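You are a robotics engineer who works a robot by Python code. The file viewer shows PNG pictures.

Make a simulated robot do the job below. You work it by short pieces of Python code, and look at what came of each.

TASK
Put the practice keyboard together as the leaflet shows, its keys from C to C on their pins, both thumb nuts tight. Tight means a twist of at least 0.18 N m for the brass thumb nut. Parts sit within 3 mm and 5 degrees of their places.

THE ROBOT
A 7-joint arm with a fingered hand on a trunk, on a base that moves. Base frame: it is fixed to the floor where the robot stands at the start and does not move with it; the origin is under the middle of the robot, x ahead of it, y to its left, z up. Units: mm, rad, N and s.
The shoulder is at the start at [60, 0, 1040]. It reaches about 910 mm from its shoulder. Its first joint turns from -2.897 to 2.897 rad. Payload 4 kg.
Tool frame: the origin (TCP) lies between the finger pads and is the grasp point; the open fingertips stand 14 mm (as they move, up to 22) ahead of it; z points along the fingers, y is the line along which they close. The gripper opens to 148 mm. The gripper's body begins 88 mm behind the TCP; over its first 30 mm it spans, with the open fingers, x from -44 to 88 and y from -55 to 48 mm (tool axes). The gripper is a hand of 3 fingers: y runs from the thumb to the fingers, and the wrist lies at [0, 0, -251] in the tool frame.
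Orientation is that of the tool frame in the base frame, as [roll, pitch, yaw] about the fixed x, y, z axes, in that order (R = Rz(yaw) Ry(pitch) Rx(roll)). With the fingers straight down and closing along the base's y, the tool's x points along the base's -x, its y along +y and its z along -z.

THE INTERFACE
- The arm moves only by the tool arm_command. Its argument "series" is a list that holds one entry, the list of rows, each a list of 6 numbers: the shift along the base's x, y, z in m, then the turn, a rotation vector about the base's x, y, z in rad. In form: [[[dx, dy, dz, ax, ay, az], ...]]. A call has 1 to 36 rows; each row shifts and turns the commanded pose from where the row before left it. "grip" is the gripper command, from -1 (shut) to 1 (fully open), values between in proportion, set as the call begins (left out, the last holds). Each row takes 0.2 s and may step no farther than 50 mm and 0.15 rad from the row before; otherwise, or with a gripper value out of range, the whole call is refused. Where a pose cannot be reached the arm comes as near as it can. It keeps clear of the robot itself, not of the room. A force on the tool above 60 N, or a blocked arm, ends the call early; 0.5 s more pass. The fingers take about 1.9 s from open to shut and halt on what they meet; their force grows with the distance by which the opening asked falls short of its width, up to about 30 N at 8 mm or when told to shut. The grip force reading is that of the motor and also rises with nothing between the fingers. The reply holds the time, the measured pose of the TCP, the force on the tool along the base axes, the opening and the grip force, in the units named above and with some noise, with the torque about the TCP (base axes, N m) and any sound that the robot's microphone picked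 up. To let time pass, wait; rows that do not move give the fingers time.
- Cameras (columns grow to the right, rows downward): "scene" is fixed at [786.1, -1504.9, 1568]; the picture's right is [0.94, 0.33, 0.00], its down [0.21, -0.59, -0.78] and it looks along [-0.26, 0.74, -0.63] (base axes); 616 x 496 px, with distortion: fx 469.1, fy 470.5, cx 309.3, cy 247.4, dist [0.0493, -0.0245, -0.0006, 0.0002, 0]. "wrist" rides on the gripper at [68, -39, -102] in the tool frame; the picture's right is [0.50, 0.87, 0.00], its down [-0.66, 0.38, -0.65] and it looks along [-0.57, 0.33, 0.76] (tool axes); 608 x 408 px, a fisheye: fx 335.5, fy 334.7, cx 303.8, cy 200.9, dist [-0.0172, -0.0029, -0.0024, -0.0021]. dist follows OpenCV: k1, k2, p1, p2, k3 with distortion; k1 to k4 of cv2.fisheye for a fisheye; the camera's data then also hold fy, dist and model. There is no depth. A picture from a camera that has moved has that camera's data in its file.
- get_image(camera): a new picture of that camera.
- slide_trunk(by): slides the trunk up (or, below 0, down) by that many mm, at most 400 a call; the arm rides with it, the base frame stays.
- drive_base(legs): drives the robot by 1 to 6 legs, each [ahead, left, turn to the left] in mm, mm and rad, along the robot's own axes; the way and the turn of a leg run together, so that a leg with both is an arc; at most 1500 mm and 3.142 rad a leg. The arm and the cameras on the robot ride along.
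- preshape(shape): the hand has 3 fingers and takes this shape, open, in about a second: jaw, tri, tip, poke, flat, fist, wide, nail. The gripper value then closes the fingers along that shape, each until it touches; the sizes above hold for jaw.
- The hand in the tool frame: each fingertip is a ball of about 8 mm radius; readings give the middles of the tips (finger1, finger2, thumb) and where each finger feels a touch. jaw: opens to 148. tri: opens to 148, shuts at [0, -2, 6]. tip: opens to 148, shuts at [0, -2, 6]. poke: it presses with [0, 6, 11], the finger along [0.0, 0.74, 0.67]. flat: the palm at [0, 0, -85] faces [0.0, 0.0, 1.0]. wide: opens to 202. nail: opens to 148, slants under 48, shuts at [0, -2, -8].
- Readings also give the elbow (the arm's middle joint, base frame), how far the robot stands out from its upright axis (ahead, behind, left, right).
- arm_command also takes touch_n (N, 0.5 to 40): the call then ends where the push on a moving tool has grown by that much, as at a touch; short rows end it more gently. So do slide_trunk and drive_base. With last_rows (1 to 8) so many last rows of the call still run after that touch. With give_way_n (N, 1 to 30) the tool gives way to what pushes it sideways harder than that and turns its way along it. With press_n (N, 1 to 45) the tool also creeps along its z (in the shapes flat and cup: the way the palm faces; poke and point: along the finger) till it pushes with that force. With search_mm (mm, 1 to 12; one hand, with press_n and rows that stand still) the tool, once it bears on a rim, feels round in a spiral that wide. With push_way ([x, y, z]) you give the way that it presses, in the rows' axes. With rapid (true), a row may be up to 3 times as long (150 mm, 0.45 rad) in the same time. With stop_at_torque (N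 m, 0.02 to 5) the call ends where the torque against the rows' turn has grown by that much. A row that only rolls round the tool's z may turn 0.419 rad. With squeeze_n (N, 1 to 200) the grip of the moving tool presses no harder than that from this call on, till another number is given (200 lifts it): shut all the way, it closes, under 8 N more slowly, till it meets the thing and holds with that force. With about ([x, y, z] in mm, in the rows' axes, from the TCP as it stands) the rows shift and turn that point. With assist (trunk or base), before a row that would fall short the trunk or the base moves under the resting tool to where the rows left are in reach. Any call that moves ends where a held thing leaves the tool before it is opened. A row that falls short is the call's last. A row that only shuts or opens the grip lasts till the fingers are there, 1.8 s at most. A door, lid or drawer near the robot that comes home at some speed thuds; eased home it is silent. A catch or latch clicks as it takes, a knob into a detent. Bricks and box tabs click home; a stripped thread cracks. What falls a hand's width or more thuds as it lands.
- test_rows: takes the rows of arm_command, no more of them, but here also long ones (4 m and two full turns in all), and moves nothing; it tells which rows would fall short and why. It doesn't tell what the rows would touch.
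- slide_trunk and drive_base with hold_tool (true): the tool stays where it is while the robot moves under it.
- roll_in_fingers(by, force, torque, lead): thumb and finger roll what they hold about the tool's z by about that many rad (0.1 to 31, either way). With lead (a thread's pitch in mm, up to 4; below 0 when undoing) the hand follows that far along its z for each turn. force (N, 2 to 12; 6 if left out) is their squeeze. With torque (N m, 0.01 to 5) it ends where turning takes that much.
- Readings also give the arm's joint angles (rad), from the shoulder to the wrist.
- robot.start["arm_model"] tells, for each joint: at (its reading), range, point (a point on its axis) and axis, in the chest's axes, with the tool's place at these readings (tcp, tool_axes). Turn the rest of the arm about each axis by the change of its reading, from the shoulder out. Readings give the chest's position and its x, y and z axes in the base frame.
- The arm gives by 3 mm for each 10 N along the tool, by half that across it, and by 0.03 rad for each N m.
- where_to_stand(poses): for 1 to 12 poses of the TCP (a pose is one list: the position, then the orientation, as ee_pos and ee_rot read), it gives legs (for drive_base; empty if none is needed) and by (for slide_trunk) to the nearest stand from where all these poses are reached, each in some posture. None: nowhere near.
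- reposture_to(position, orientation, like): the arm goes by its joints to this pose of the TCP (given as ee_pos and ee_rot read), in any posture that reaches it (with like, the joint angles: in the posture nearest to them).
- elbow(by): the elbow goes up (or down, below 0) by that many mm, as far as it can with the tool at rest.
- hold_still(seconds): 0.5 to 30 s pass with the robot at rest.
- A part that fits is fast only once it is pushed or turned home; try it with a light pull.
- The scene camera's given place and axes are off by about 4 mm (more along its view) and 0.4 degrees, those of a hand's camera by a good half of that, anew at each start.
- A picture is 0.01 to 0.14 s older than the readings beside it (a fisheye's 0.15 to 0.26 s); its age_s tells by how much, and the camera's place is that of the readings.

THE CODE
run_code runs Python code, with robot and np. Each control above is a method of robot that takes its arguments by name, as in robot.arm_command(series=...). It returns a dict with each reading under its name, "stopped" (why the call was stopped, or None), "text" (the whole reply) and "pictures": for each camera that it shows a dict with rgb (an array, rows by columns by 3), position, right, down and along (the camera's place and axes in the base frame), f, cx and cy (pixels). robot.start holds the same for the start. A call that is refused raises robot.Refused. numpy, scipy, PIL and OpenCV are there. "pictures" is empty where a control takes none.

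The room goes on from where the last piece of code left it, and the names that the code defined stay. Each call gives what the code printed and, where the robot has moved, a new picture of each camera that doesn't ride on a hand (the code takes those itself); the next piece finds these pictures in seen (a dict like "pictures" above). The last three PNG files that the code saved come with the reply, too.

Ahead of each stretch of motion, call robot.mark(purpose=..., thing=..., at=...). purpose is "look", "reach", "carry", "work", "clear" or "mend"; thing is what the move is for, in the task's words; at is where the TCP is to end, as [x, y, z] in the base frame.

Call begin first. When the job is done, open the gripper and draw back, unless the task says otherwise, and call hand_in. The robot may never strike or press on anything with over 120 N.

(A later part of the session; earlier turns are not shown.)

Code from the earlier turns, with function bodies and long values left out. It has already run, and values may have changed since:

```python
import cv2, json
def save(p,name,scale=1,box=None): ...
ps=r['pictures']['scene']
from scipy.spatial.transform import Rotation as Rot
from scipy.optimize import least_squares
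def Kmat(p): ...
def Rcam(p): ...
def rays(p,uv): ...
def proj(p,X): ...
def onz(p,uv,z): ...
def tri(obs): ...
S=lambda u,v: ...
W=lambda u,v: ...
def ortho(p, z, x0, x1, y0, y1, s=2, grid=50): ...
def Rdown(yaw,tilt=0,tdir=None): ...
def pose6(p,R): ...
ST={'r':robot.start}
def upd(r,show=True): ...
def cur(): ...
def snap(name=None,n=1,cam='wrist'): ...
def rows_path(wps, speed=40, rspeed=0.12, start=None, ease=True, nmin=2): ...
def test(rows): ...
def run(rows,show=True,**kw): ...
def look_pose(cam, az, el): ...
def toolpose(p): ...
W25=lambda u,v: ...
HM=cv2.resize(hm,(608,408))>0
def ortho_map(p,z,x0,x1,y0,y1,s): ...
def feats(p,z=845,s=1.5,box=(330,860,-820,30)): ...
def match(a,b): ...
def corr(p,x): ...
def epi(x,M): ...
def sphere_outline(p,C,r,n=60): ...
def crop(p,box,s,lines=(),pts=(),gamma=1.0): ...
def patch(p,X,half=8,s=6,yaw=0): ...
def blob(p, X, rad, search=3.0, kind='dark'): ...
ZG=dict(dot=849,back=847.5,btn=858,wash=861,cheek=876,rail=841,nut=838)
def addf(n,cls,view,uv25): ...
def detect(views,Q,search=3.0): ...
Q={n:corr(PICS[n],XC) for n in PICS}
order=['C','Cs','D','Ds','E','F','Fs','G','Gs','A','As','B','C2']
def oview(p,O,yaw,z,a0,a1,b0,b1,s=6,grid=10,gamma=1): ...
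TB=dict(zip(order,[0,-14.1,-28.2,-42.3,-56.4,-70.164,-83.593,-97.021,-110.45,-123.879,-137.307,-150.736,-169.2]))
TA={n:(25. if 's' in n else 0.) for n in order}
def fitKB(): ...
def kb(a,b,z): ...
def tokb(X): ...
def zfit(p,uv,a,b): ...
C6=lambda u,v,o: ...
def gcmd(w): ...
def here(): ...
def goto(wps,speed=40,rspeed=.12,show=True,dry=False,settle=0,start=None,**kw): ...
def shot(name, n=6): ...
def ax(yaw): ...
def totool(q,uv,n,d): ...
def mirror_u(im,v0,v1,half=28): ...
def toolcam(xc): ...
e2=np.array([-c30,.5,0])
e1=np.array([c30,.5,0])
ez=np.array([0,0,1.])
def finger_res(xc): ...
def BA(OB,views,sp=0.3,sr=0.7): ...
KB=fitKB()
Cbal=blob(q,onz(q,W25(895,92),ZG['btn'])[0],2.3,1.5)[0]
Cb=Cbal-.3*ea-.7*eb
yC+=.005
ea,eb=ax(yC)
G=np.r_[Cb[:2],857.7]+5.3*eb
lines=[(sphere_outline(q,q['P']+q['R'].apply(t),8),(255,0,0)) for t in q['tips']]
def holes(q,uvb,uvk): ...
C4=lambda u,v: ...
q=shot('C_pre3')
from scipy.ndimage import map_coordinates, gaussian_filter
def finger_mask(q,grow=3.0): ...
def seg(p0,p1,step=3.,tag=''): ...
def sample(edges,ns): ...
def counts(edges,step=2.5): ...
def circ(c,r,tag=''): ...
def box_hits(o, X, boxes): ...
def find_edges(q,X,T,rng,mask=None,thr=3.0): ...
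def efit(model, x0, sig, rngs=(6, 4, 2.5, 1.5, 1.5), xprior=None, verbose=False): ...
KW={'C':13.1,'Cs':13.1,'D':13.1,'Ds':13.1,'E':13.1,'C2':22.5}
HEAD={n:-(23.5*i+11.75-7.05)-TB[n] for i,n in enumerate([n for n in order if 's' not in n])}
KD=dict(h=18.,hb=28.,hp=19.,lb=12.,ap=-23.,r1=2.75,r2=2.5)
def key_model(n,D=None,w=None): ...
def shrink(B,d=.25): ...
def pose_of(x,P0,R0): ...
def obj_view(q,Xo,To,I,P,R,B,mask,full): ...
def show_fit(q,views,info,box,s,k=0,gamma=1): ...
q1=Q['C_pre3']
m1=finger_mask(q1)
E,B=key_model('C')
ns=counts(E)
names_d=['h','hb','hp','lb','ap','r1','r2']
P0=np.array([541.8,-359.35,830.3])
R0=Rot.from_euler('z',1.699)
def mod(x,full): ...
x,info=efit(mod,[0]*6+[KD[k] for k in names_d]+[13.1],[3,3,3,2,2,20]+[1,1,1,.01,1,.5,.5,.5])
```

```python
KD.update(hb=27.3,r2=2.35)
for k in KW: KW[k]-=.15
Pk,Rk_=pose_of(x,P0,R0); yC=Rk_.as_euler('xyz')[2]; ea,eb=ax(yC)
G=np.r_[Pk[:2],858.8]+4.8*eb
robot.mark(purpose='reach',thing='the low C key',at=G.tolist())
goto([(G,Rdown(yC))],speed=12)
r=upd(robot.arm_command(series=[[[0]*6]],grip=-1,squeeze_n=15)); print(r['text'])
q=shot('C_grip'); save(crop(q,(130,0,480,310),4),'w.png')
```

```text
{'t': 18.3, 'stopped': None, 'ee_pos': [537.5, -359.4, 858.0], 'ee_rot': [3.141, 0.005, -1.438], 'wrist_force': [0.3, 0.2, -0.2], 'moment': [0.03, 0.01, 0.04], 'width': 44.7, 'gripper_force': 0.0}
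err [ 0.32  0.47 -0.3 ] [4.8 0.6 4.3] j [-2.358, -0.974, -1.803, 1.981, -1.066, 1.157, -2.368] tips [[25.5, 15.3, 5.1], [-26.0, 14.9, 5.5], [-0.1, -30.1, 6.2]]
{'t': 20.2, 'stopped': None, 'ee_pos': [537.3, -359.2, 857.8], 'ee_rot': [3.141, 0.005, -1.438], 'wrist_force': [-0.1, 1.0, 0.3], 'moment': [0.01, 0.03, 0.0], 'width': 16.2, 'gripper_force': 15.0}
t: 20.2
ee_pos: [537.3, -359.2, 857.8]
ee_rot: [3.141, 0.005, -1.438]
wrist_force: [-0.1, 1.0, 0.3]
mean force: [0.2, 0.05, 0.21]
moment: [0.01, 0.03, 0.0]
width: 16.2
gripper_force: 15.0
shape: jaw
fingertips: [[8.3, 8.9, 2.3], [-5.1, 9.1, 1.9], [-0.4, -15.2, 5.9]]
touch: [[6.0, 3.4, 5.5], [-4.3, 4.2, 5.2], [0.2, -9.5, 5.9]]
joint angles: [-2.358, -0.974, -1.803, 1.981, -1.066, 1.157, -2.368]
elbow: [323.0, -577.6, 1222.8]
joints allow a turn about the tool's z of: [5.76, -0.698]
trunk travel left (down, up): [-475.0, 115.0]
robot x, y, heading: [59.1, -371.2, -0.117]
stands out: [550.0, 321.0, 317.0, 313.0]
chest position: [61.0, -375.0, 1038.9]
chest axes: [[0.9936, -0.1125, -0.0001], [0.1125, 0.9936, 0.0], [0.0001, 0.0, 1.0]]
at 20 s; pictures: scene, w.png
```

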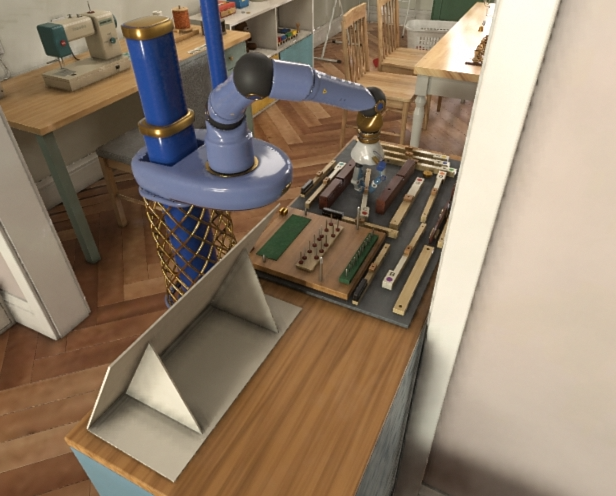

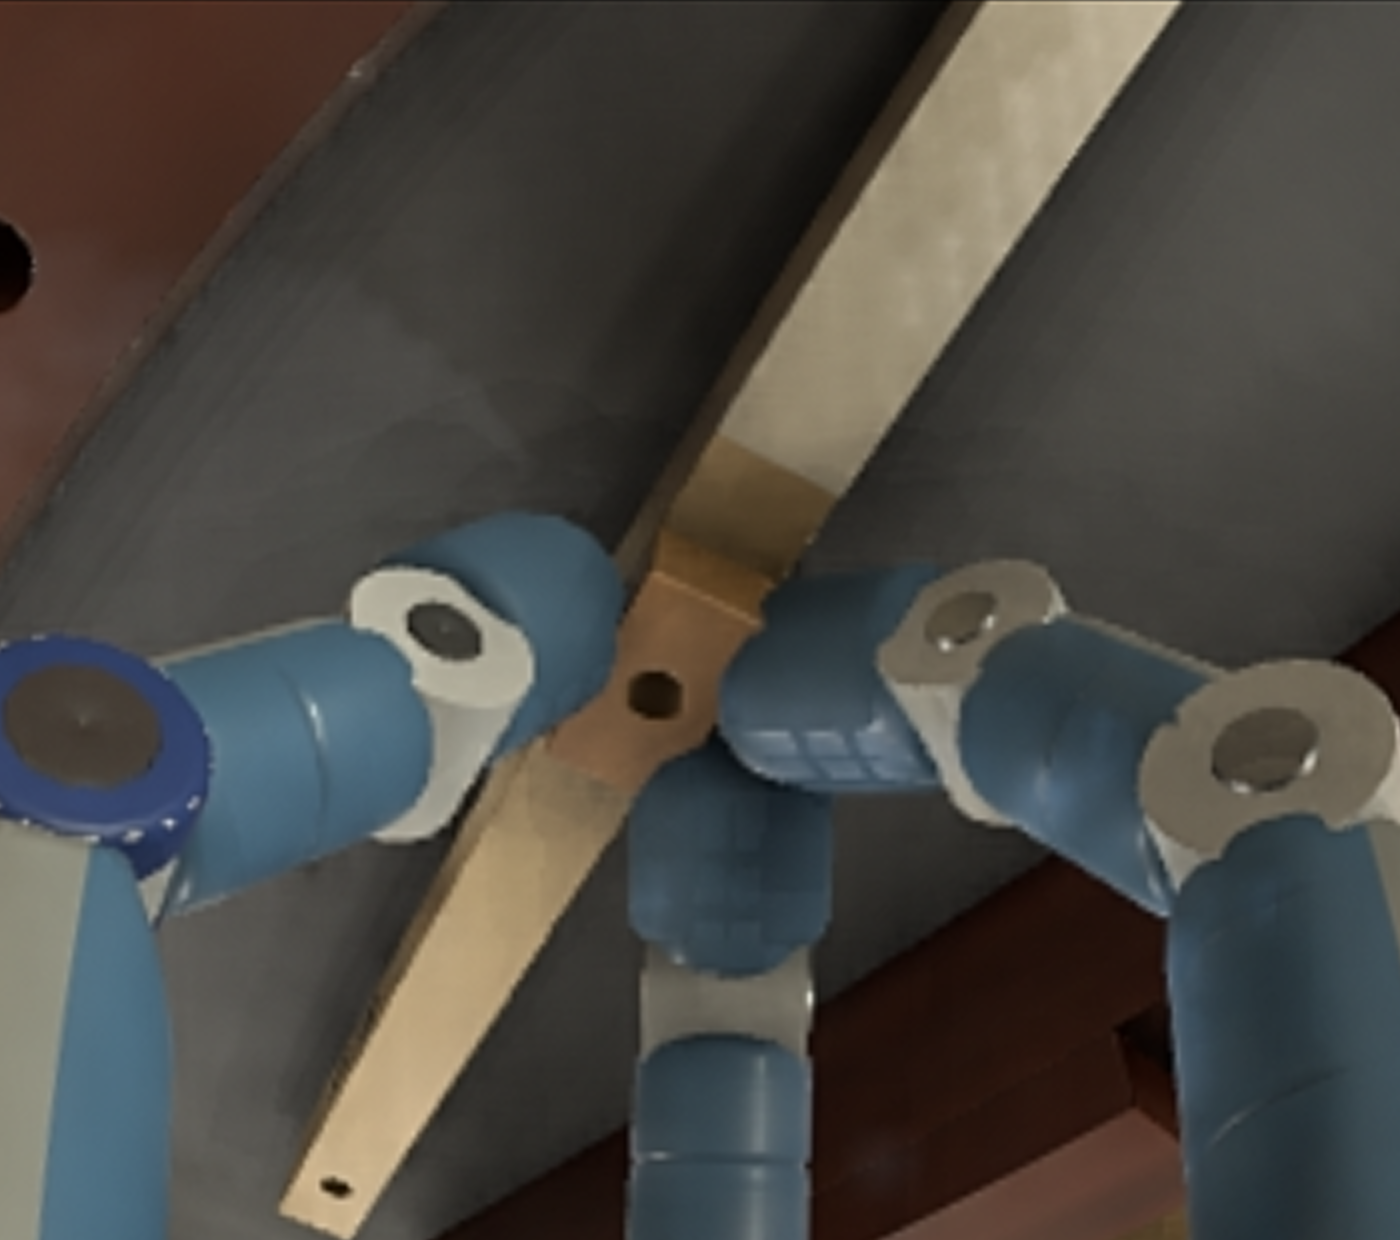

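```python
def fit_key(q,n,P0,R0,sig=(3,3,2,40,40,40),rngs=(8,5,3,2,1.5),mask=None):
    mask=finger_mask(q) if mask is None else mask
    E,B=key_model(n); Xo,To,I=sample(E,counts(E))
    def mod(x,full):
        P,R=pose_of(x,P0,R0); return [obj_view(q,Xo,To,I,P,R,B,mask,full)]
    x,info=efit(mod,np.zeros(6),sig,rngs); P,R=pose_of(x,P0,R0); info['views']=mod(x,True)
    return P,R,info
RTK=Rot.from_matrix(np.diag([-1.,1,-1]))
def inhand(q,P,R): return q['R'].inv().apply(P-q['P']),q['R'].inv()*R
def fmt_inhand(h): return 'in hand %s rot(mrad) %s'%(np.round(h[0],2),np.round((RTK.inv()*h[1]).as_rotvec()*1000,1))
q=Q['C_grip']
P,R,info=fit_key(q,'C',Pk+1.5*eb,Rk_); print(P-Pk,R.as_euler('xyz'),info['n'],info['med'],info['inl'],info['sd']); H=inhand(q,P,R); print(fmt_inhand(H))
save(show_fit(q,info['views'],info,(130,0,480,310),4),'t.png')
```

```text
[-2.71 -1.83  1.82] [0.09 0.01 1.74] 209 0.10818240280643034 0.9138755980861244 [0.27 0.11 0.42 3.7  2.84 0.8 ]
in hand [ 2.21 -1.62 25.15] rot(mrad) [85.8 16.4 38.7]
at 20 s; pictures: t.png
```

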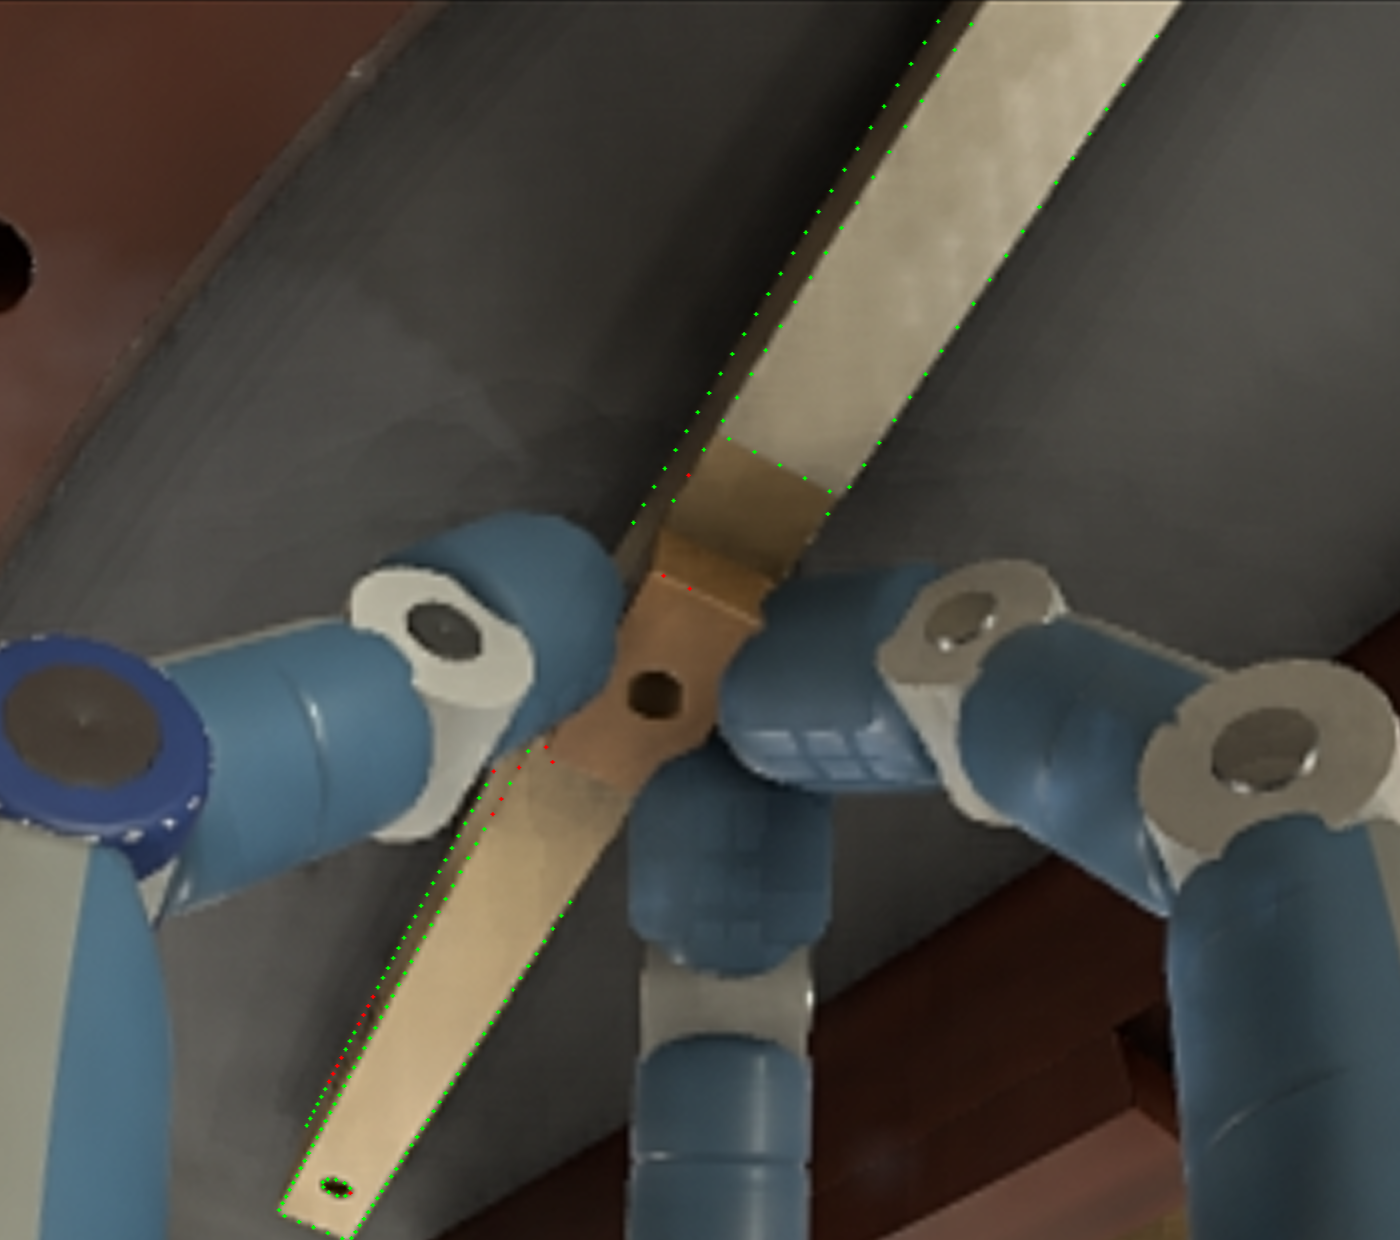

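```python
def tool_for(Pk,Rk,H):
    Rt=Rk*H[1].inv(); return Pk-Rt.apply(H[0]),Rt
def RKB(): return Rot.from_euler('z',KB[2])
Pt,Rt=tool_for(kb(0,0,860),RKB(),H)
robot.mark(purpose='carry',thing='the low C key',at=Pt.tolist())
P0,R0=here()
goto([(P0+[0,0,45],R0),(P0+[-3,-25,105],Rot.from_euler('z',-.15)*R0)],speed=30,settle=1)
q=shot('C_lift'); P,R,info=fit_key(q,'C',q['P']+q['R'].apply(H[0]),q['R']*H[1]); H2=inhand(q,P,R); print(fmt_inhand(H2),info['n'],info['med'],info['inl'],ST['r'].get('touch'))
save(show_fit(q,info['views'],info,(0,0,608,408),2.5),'t.png')
```

```text
{'t': 21.8, 'stopped': None, 'ee_pos': [532.6, -383.5, 963.2], 'ee_rot': [3.139, 0.001, -1.589], 'wrist_force': [0.1, 0.2, 0.5], 'moment': [-0.02, 0.02, 0.0], 'width': 16.0, 'gripper_force': 14.9}
err [-2.17  0.89 -0.2 ] [-3.5  2.4  0.2] j [-2.211, -0.833, -1.606, 1.881, -0.86, 1.34, -2.388] tips [[8.1, 6.3, 3.6], [-5.2, 6.9, 3.0], [-0.3, -17.4, 6.3]]
in hand [ 1.93 -1.04 26.72] rot(mrad) [210.4  27.2  37.4] 214 0.20626551954855038 0.8411214953271028 [[7.5, 0.8, 4.5], [-6.1, 2.5, 4.9], [-0.1, -12.4, 5.7]]
at 22 s; pictures: scene, t.png
```

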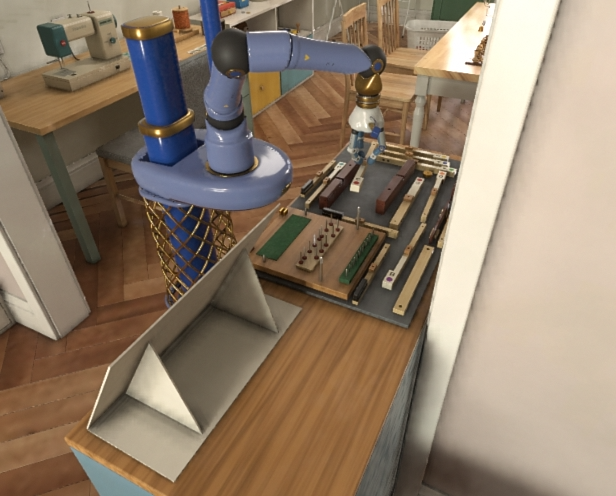

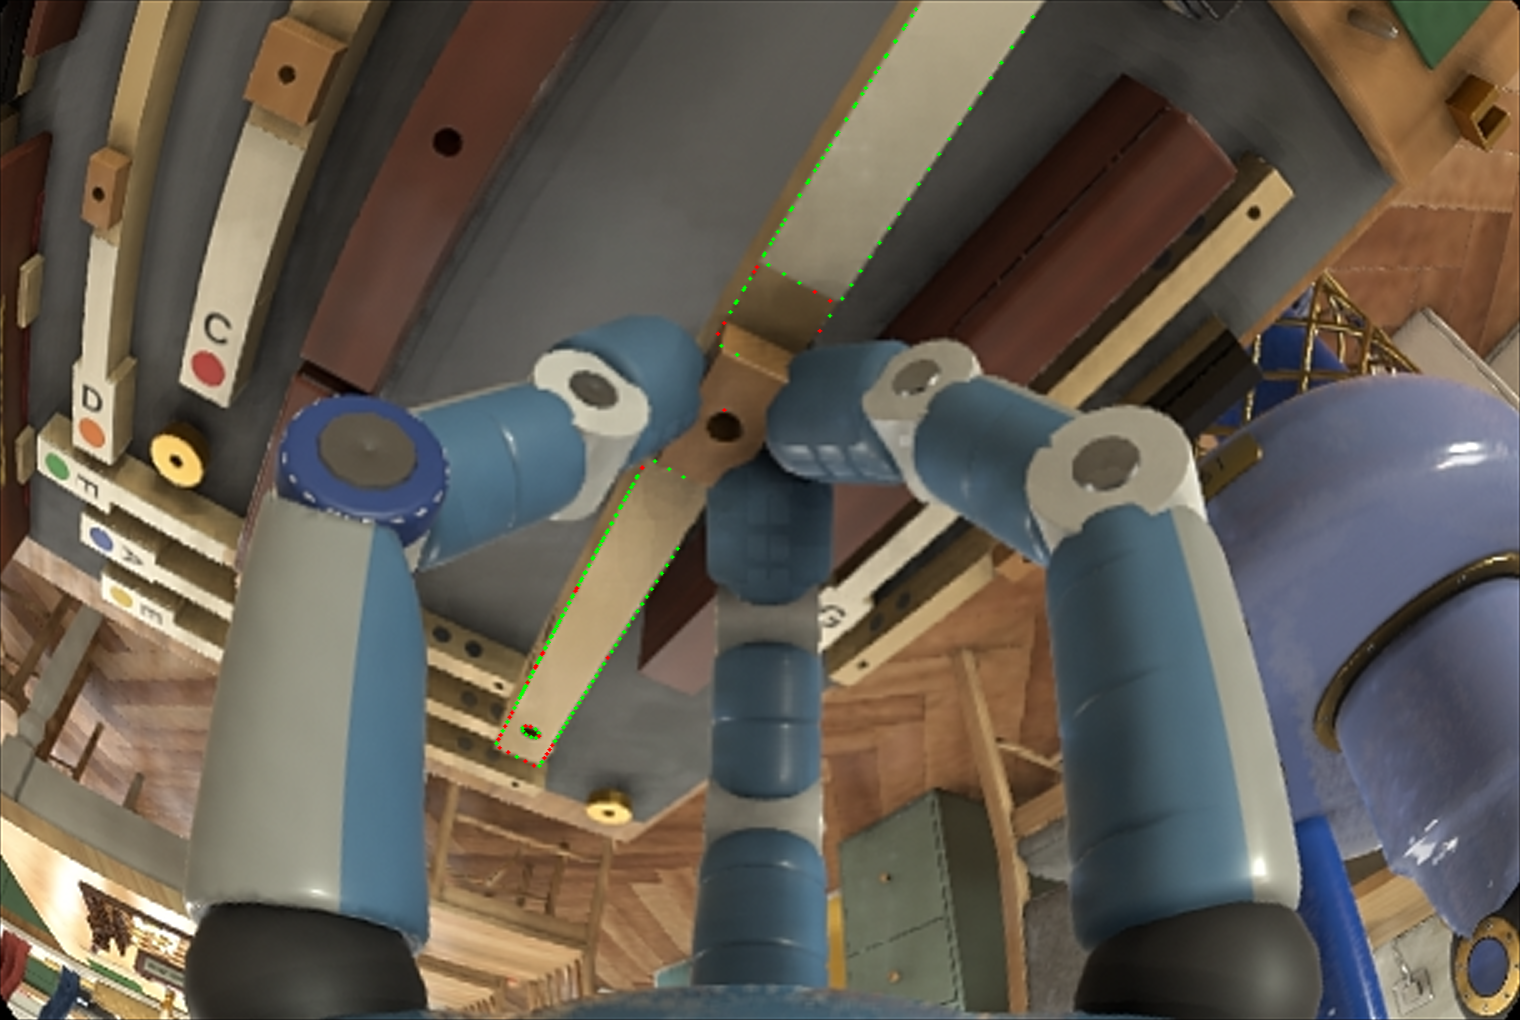

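```python
def fit_key(q,n,P0,R0,sig=(3,3,2,40,40,40),rngs=(8,5,3,2,1.5),mask=None):
    mask=finger_mask(q,0.5) if mask is None else mask
    E,B=key_model(n); Xo,To,I=sample(E,counts(E)); tags=np.array([E[i][3] for i in I])
    def mod(x,full):
        P,R=pose_of(x,P0,R0); return [obj_view(q,Xo,To,I,P,R,B,mask,full)]
    x,info=efit(mod,np.zeros(6),sig,rngs); P,R=pose_of(x,P0,R0); info['views']=mod(x,True)
    ok=info['ob'][0][2]; r=info['rr'][0]; good=ok&(abs(r)<.5)
    sep=np.linalg.norm(np.diff(proj(q,P+R.apply([[-40,-KW[n]/2,0],[-40,-KW[n]/2,18]])),axis=0)[0]-0)
    u=proj(q,P+R.apply([[-40,-KW[n]/2,0],[-40,-KW[n]/2,18],[-39,-KW[n]/2,18]])); t=u[2]-u[1]; t/=np.linalg.norm(t); sep=abs((u[0]-u[1])@[-t[1],t[0]])
    wt=np.where(np.isin(tags,['h1','h2','btnend','end','plateend','btn']),2.,1.)
    if sep<3: wt[tags=='bot']=0
    info['score']=(wt*np.exp(-(r/.35)**2)*ok).sum(); info['tags']={t:(int((good&(tags==t)).sum()),int((ok&(tags==t)).sum())) for t in set(tags) if (ok&(tags==t)).any()}
    return P,R,info
def fit_held(q,n,H=None,quick=False):
    t=q['tips']; yc=((t[0,1]+t[1,1])/2+t[2,1])/2; best=None; starts=[]
    if H is not None: starts.append(H)
    if not quick or H is None:
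        g0=np.array([1,yc,4.]) ; 
        for roll in (-.06,.02,.1):
            for yaw in (0,.04,-.04):
                Rh=RTK*Rot.from_rotvec([roll,0,yaw]); starts.append((g0-Rh.apply([0,0,22.]),Rh))
    for h in starts:
        P,R,info=fit_key(q,n,q['P']+q['R'].apply(h[0]),q['R']*h[1],rngs=(7,4,2.5,1.5))
        if best is None or info['score']>best[2]['score']: best=(P,R,info)
    P,R,info=fit_key(q,n,best[0],best[1],rngs=(2.5,1.5,1.5))
    return P,R,info
import time; t0=time.time()
q=Q['C_lift']; P,R,info=fit_held(q,'C'); H2=inhand(q,P,R); print(fmt_inhand(H2),info['n'],info['med'],info['inl'],info['tags'],time.time()-t0)
save(show_fit(q,info['views'],info,(130,0,480,310),4),'t.png')
```

```text
in hand [ 2.26 -4.01 26.47] rot(mrad) [53.1 27.  40.2] 223 0.19479011070714086 0.7937219730941704 {np.str_('h1'): (5, 5), np.str_('tail'): (72, 83), np.str_('bot'): (55, 65), np.str_('btnend'): (2, 5), np.str_('mid'): (2, 6), np.str_('btn'): (2, 3), np.str_('h2'): (9, 10), np.str_('plateend'): (5, 5), np.str_('end'): (5, 5), np.str_('plate'): (20, 36)} 1.8839185237884521
at 22 s; pictures: t.png
```

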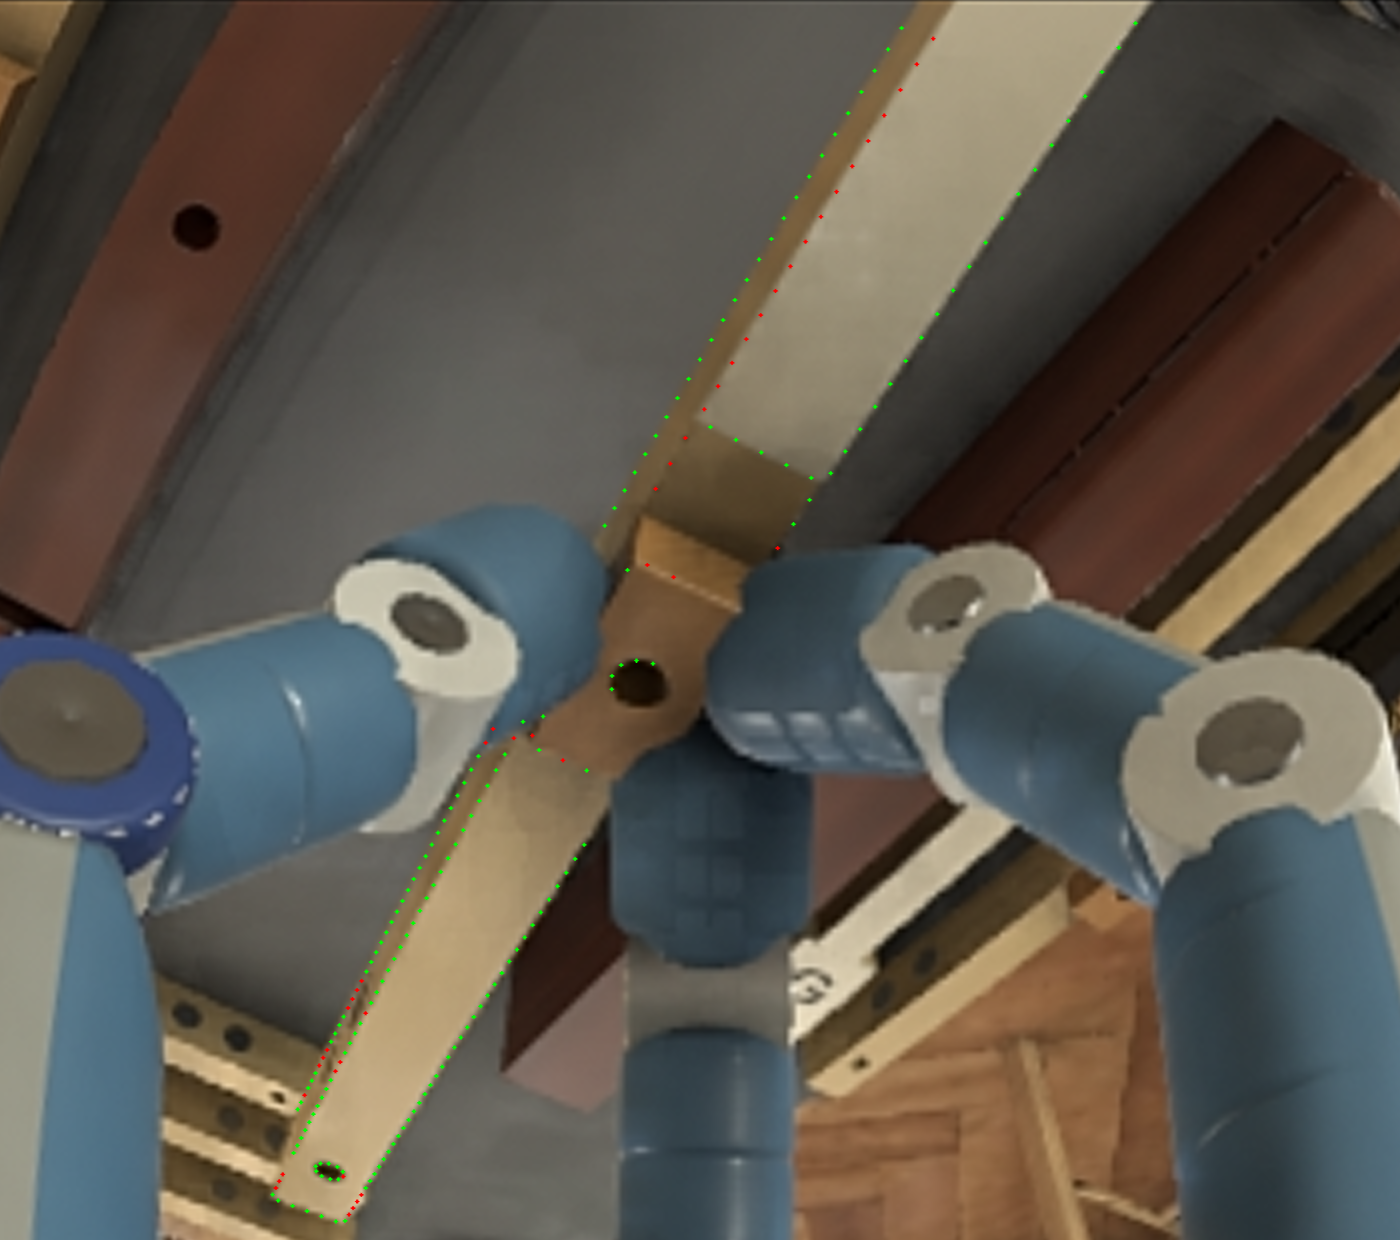

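```python
def key_model(n,D=None,w=None,near=-1):
    D=D or KD; w=(w or KW[n])/2; h,hb,hp,lb=D['h'],D['hb'],D['hp'],D['lb']; blk='s' in n
    aB=105. if blk else 130.; aF=-108. if blk else -85.; aP=-50. if blk else D['ap']; E=[]
    for s in (-1,1):
        E+=[seg((lb+1,s*w,h),(aB,s*w,h),tag='tail'),seg((aP+1,s*w,h),(-lb-1,s*w,h),tag='mid'),seg((-lb,s*w,hb),(lb,s*w,hb),tag='btn'),seg((s*lb,-w,hb),(s*lb,w,hb),tag='btnend'),seg((aF,s*w,0),(aB,s*w,0),tag='bot')]
        z=h if s==near else hp
        if not blk: E+=[seg((aF,s*(w+.05),z),(aP,s*(w+.05),z),tag='plate')]
    E+=[seg((aB,-w,h),(aB,w,h),tag='end'),circ((0,0,hb),D['r1'],'h1'),circ((aB-15,0,h),D['r2'],'h2')]
    B=[((aF,-w,0),(aB,w,h)),((-lb,-w,h),(lb,w,hb))]
    if blk: B+=[((aF,-w,h),(aP,w,30))]
    else:
        c=HEAD[n]; E+=[seg((aP,-w,hp),(aP,w,hp),tag='plateend'),seg((-130,c-11.25,hp),(-130,c+11.25,hp),tag='front'),circ((-117,c,hp),7.3,'dot')]+[seg((-130,c+s*11.25,hp),(-85,c+s*11.25,hp),tag='head') for s in (-1,1)]
        B+=[((-130,c-11.25,0),(-85,c+11.25,hp))]
    return E,B
P,R,info=fit_held(q,'C',H2,True); H=inhand(q,P,R); print(fmt_inhand(H),info['inl'])
Pt,Rt=tool_for(kb(0,0,899.5),RKB(),H)
robot.mark(purpose='carry',thing='the low C key',at=(Pt-[0,0,39.5]).tolist())
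goto([(Pt+[0,0,30],Rt),(Pt,Rt)],speed=25,settle=2)
q=shot('C_hov'); P,R,info=fit_held(q,'C',H); H=inhand(q,P,R); print(fmt_inhand(H),info['inl'],tokb(P),(RKB().inv()*R).as_rotvec()*1000)
save(show_fit(q,info['views'],info,(0,0,608,408),2.5),'t.png')
```

```text
in hand [ 2.06 -3.95 26.79] rot(mrad) [51.2 25.  39.9] 0.8609865470852018
{'t': 25.8, 'stopped': None, 'ee_pos': [502.6, -562.5, 927.2], 'ee_rot': [-3.091, 0.022, 2.98], 'wrist_force': [0.1, 0.4, -1.1], 'moment': [0.04, 0.01, -0.01], 'width': 16.0, 'gripper_force': 14.6}
err [ 0.16 -1.43  1.19] [ 0.2  3.6 -2.6] j [-1.934, -0.606, -1.955, 1.925, -0.712, 1.059, -1.234] tips [[8.1, 6.3, 3.6], [-7.0, 5.8, 3.4], [-0.3, -17.4, 6.3]]
in hand [ 1.84 -3.86 28.05] rot(mrad) [45.5 31.5 40.1] 0.8161434977578476 [  0.46  -1.38 899.45] [-5.78 10.18 -2.65]
at 26 s; pictures: scene, t.png
```

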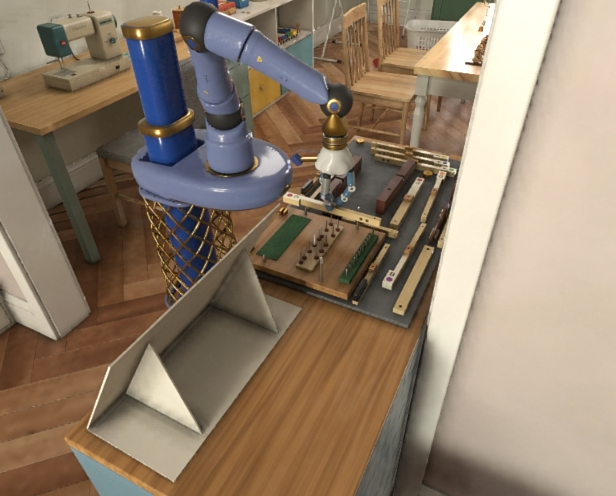

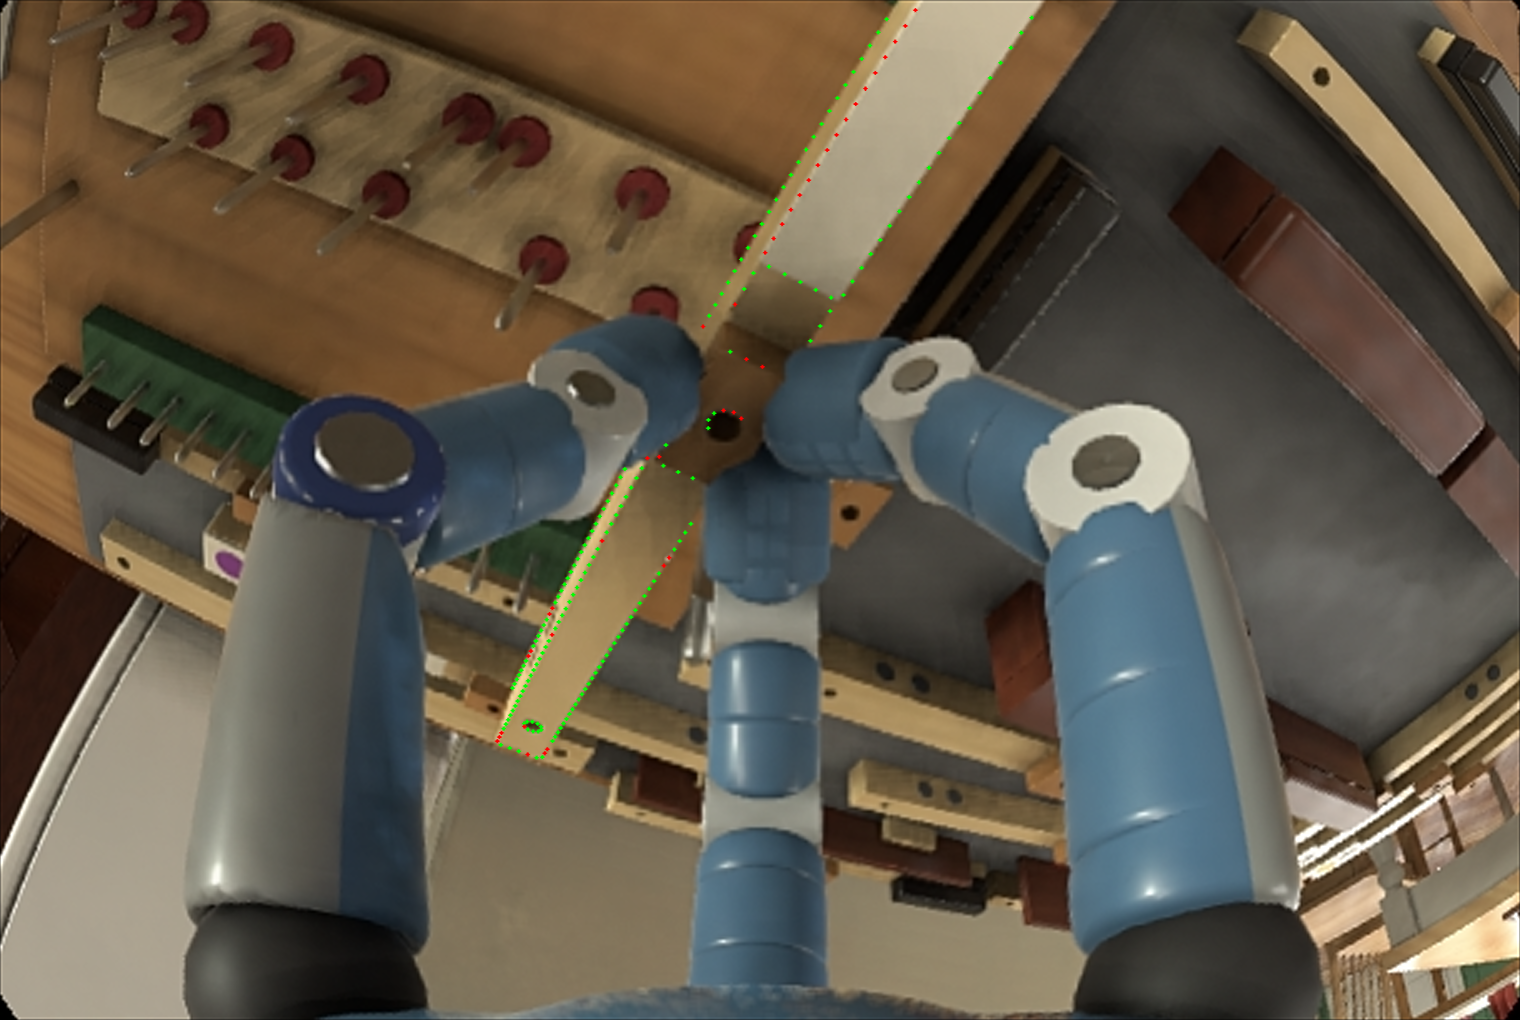

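```python
BD=dict(zb=848.,zf=852.,zr=857.5,zw=860.,zk=860.,fa0=-118.,fa1=-60.,ra0=-8.,ra1=33.,ka0=105.,ka1=125.,bl=7.05,br=-180.95,BL=39.,BR=-213.,Ba0=-150.,Ba1=138.,rw=6.,rp=1.5,ztip=892.5,zktip=883.)
def kb_model(D,cam,placed=()):
    E=[];B=[]
    def rect(a0,a1,b0,b1,z,tag): return [seg((a0,b0,z),(a1,b0,z),tag=tag),seg((a0,b1,z),(a1,b1,z),tag=tag),seg((a0,b0,z),(a0,b1,z),tag=tag),seg((a1,b0,z),(a1,b1,z),tag=tag)]
    E+=rect(D['fa0'],D['fa1'],D['br'],D['bl'],D['zf'],'felt')+rect(D['ra0'],D['ra1'],D['br'],D['bl'],D['zr'],'rail')+rect(D['ka0'],D['ka1'],D['br'],D['bl'],D['zk'],'krail')+rect(D['Ba0'],D['Ba1'],D['BR'],D['BL'],D['zb'],'board')
    B+=[((D['ra0'],D['br'],D['zb']),(D['ra1'],D['bl'],D['zr'])),((D['ka0'],D['br'],D['zb']),(D['ka1'],D['bl'],D['zk']))]
    for n in order:
        if n in placed: continue
        c=np.array([TA[n],TB[n],D['zw']]); E.append(('w',c,D['rw'],'wash',cam,D['zw']-D['zr']))
        for a,z0,z1,tag in ((TA[n],D['zw']+2,D['ztip']-4,'pin'),(115,D['zk']+2,D['zktip']-4,'kpin')):
            d=np.array([a,TB[n]])-cam[:2]; d/=np.linalg.norm(d); nn=np.array([-d[1],d[0]])
            for s in (-1,1):
                xy=np.array([a,TB[n]])+s*D['rp']*nn; E.append(seg((*xy,z0),(*xy,z1),tag=tag))
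    for n in placed:
        w=KW[n]/2+.4; blk='s' in n
        B+=[((-85,TB[n]-w,859),(131,TB[n]+w,880)),((TA[n]-13,TB[n]-w,877),(TA[n]+13,TB[n]+w,889))]
        B+=[((-85,TB[n]-w,859),(-24,TB[n]+w,891))] if blk else [((-131,TB[n]+HEAD[n]-12,859),(-84,TB[n]+HEAD[n]+12,880))]
    return E,B
def sample(edges,ns):
    P=[];T=[];I=[]
    for i,(e,n) in enumerate(zip(edges,ns)):
        if e[0]=='s':
            s=(np.arange(n)+.5)/n; P.append(e[1]+np.outer(s,e[2]-e[1])); T.append(np.tile((e[2]-e[1])/np.linalg.norm(e[2]-e[1]),(n,1)))
        elif e[0]=='c':
            t=(np.arange(n)+.5)/n*2*np.pi; P.append(e[1]+e[2]*np.c_[np.cos(t),np.sin(t),0*t]); T.append(np.c_[-np.sin(t),np.cos(t),0*t])
        else: # short cylinder: silhouette is the bottom rim toward the camera, the top rim away from it
            d=e[4][:2]-e[1][:2]; t=np.arctan2(d[1],d[0])+((np.arange(n)+.5)/n*2-1)*2.45; nearside=np.cos(t-np.arctan2(d[1],d[0]))>0
            P.append(e[1]+np.c_[e[2]*np.cos(t),e[2]*np.sin(t),-e[5]*nearside]); T.append(np.c_[-np.sin(t),np.cos(t),0*t])
        I.append(np.full(n,i))
    return np.vstack(P),np.vstack(T),np.concatenate(I)
def counts(edges,step=2.5): return [max(2,int(np.linalg.norm(e[2]-e[1])/step)) if e[0]=='s' else max(10,int(2*np.pi*e[2]/1.5)) for e in edges]
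def key_mask(q,n,P,R,grow=2):
    m=np.zeros((408,608),np.uint8)
    for lo,hi in key_model(n)[1]:
        for a in np.arange(lo[0],hi[0],10):
            c=np.array([[x,y,z] for x in (a,min(a+10,hi[0])) for y in (lo[1],hi[1]) for z in (lo[2],hi[2])]); u=proj(q,P+R.apply(c))
            if np.abs(u).max()<2000: cv2.fillConvexPoly(m,cv2.convexHull(u.round().astype(np.int32)),1)
    return cv2.dilate(m,np.ones((2*grow+1,2*grow+1),np.uint8))>0
views=['k1','k2','C_hov']; masks={'k1':HM,'k2':HM,'C_hov':finger_mask(Q['C_hov'])|key_mask(Q['C_hov'],'C',P,R)}
dn=[k for k in BD if k not in('ztip','zktip','zw')]; cams={v:tokb(Q[v]['position']) for v in views}
NS={v:counts(kb_model(BD,cams[v])[0],4) for v in views}
def mod(x,full):
    D=dict(BD); D.update(zip(dn,x[18:])); out=[]
    for i,v in enumerate(views):
        E,B=kb_model(D,cams[v]); Xo,To,I=sample(E,NS[v]); y=x[6*i:6*i+6]
        # pose error of this view as a motion of the board about the camera
        Rv=Rot.from_rotvec(y[3:]/1000); c=Q[v]['position']; Pb=c+Rv.apply(np.r_[KB[:2],0]-c)+y[:3]
        out.append(obj_view(Q[v],Xo,To,I,Pb,Rv*RKB(),B,masks[v],full))
    return out
x,info=efit(mod,[0]*18+[BD[k] for k in dn],[1,1,1,3,3,3]*3+[1.5]*len(dn),rngs=(5,3,2,1.5))
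print(x[:18].reshape(3,6)); print({k:round(v,2) for k,v in zip(dn,x[18:])},info['med'],info['inl'])
vv=mod(x,True)
save(show_fit(Q['C_hov'],vv,info,(0,0,400,270),3.8,2),'t.png'); save(show_fit(Q['k1'],vv,info,(100,0,520,330),3.5,0),'t2.png')
```

```text
[[-1.07  0.41  1.62 -1.99 -1.71 -1.13]
 [ 0.2   0.14  1.15 -0.61  0.45 -0.09]
 [-0.71  0.42  1.47 -2.37  0.6  -1.98]]
{'zb': np.float64(848.44), 'zf': np.float64(851.99), 'zr': np.float64(857.42), 'zk': np.float64(859.81), 'fa0': np.float64(-118.5), 'fa1': np.float64(-60.07), 'ra0': np.float64(-9.23), 'ra1': np.float64(33.28), 'ka0': np.float64(102.24), 'ka1': np.float64(127.9), 'bl': np.float64(6.94), 'br': np.float64(-180.88), 'BL': np.float64(38.19), 'BR': np.float64(-211.92), 'Ba0': np.float64(-150.38), 'Ba1': np.float64(137.04), 'rw': np.float64(5.63), 'rp': np.float64(1.65)} 0.15993681796111558 0.8656838656838657
at 26 s; pictures: t.png, t2.png
```

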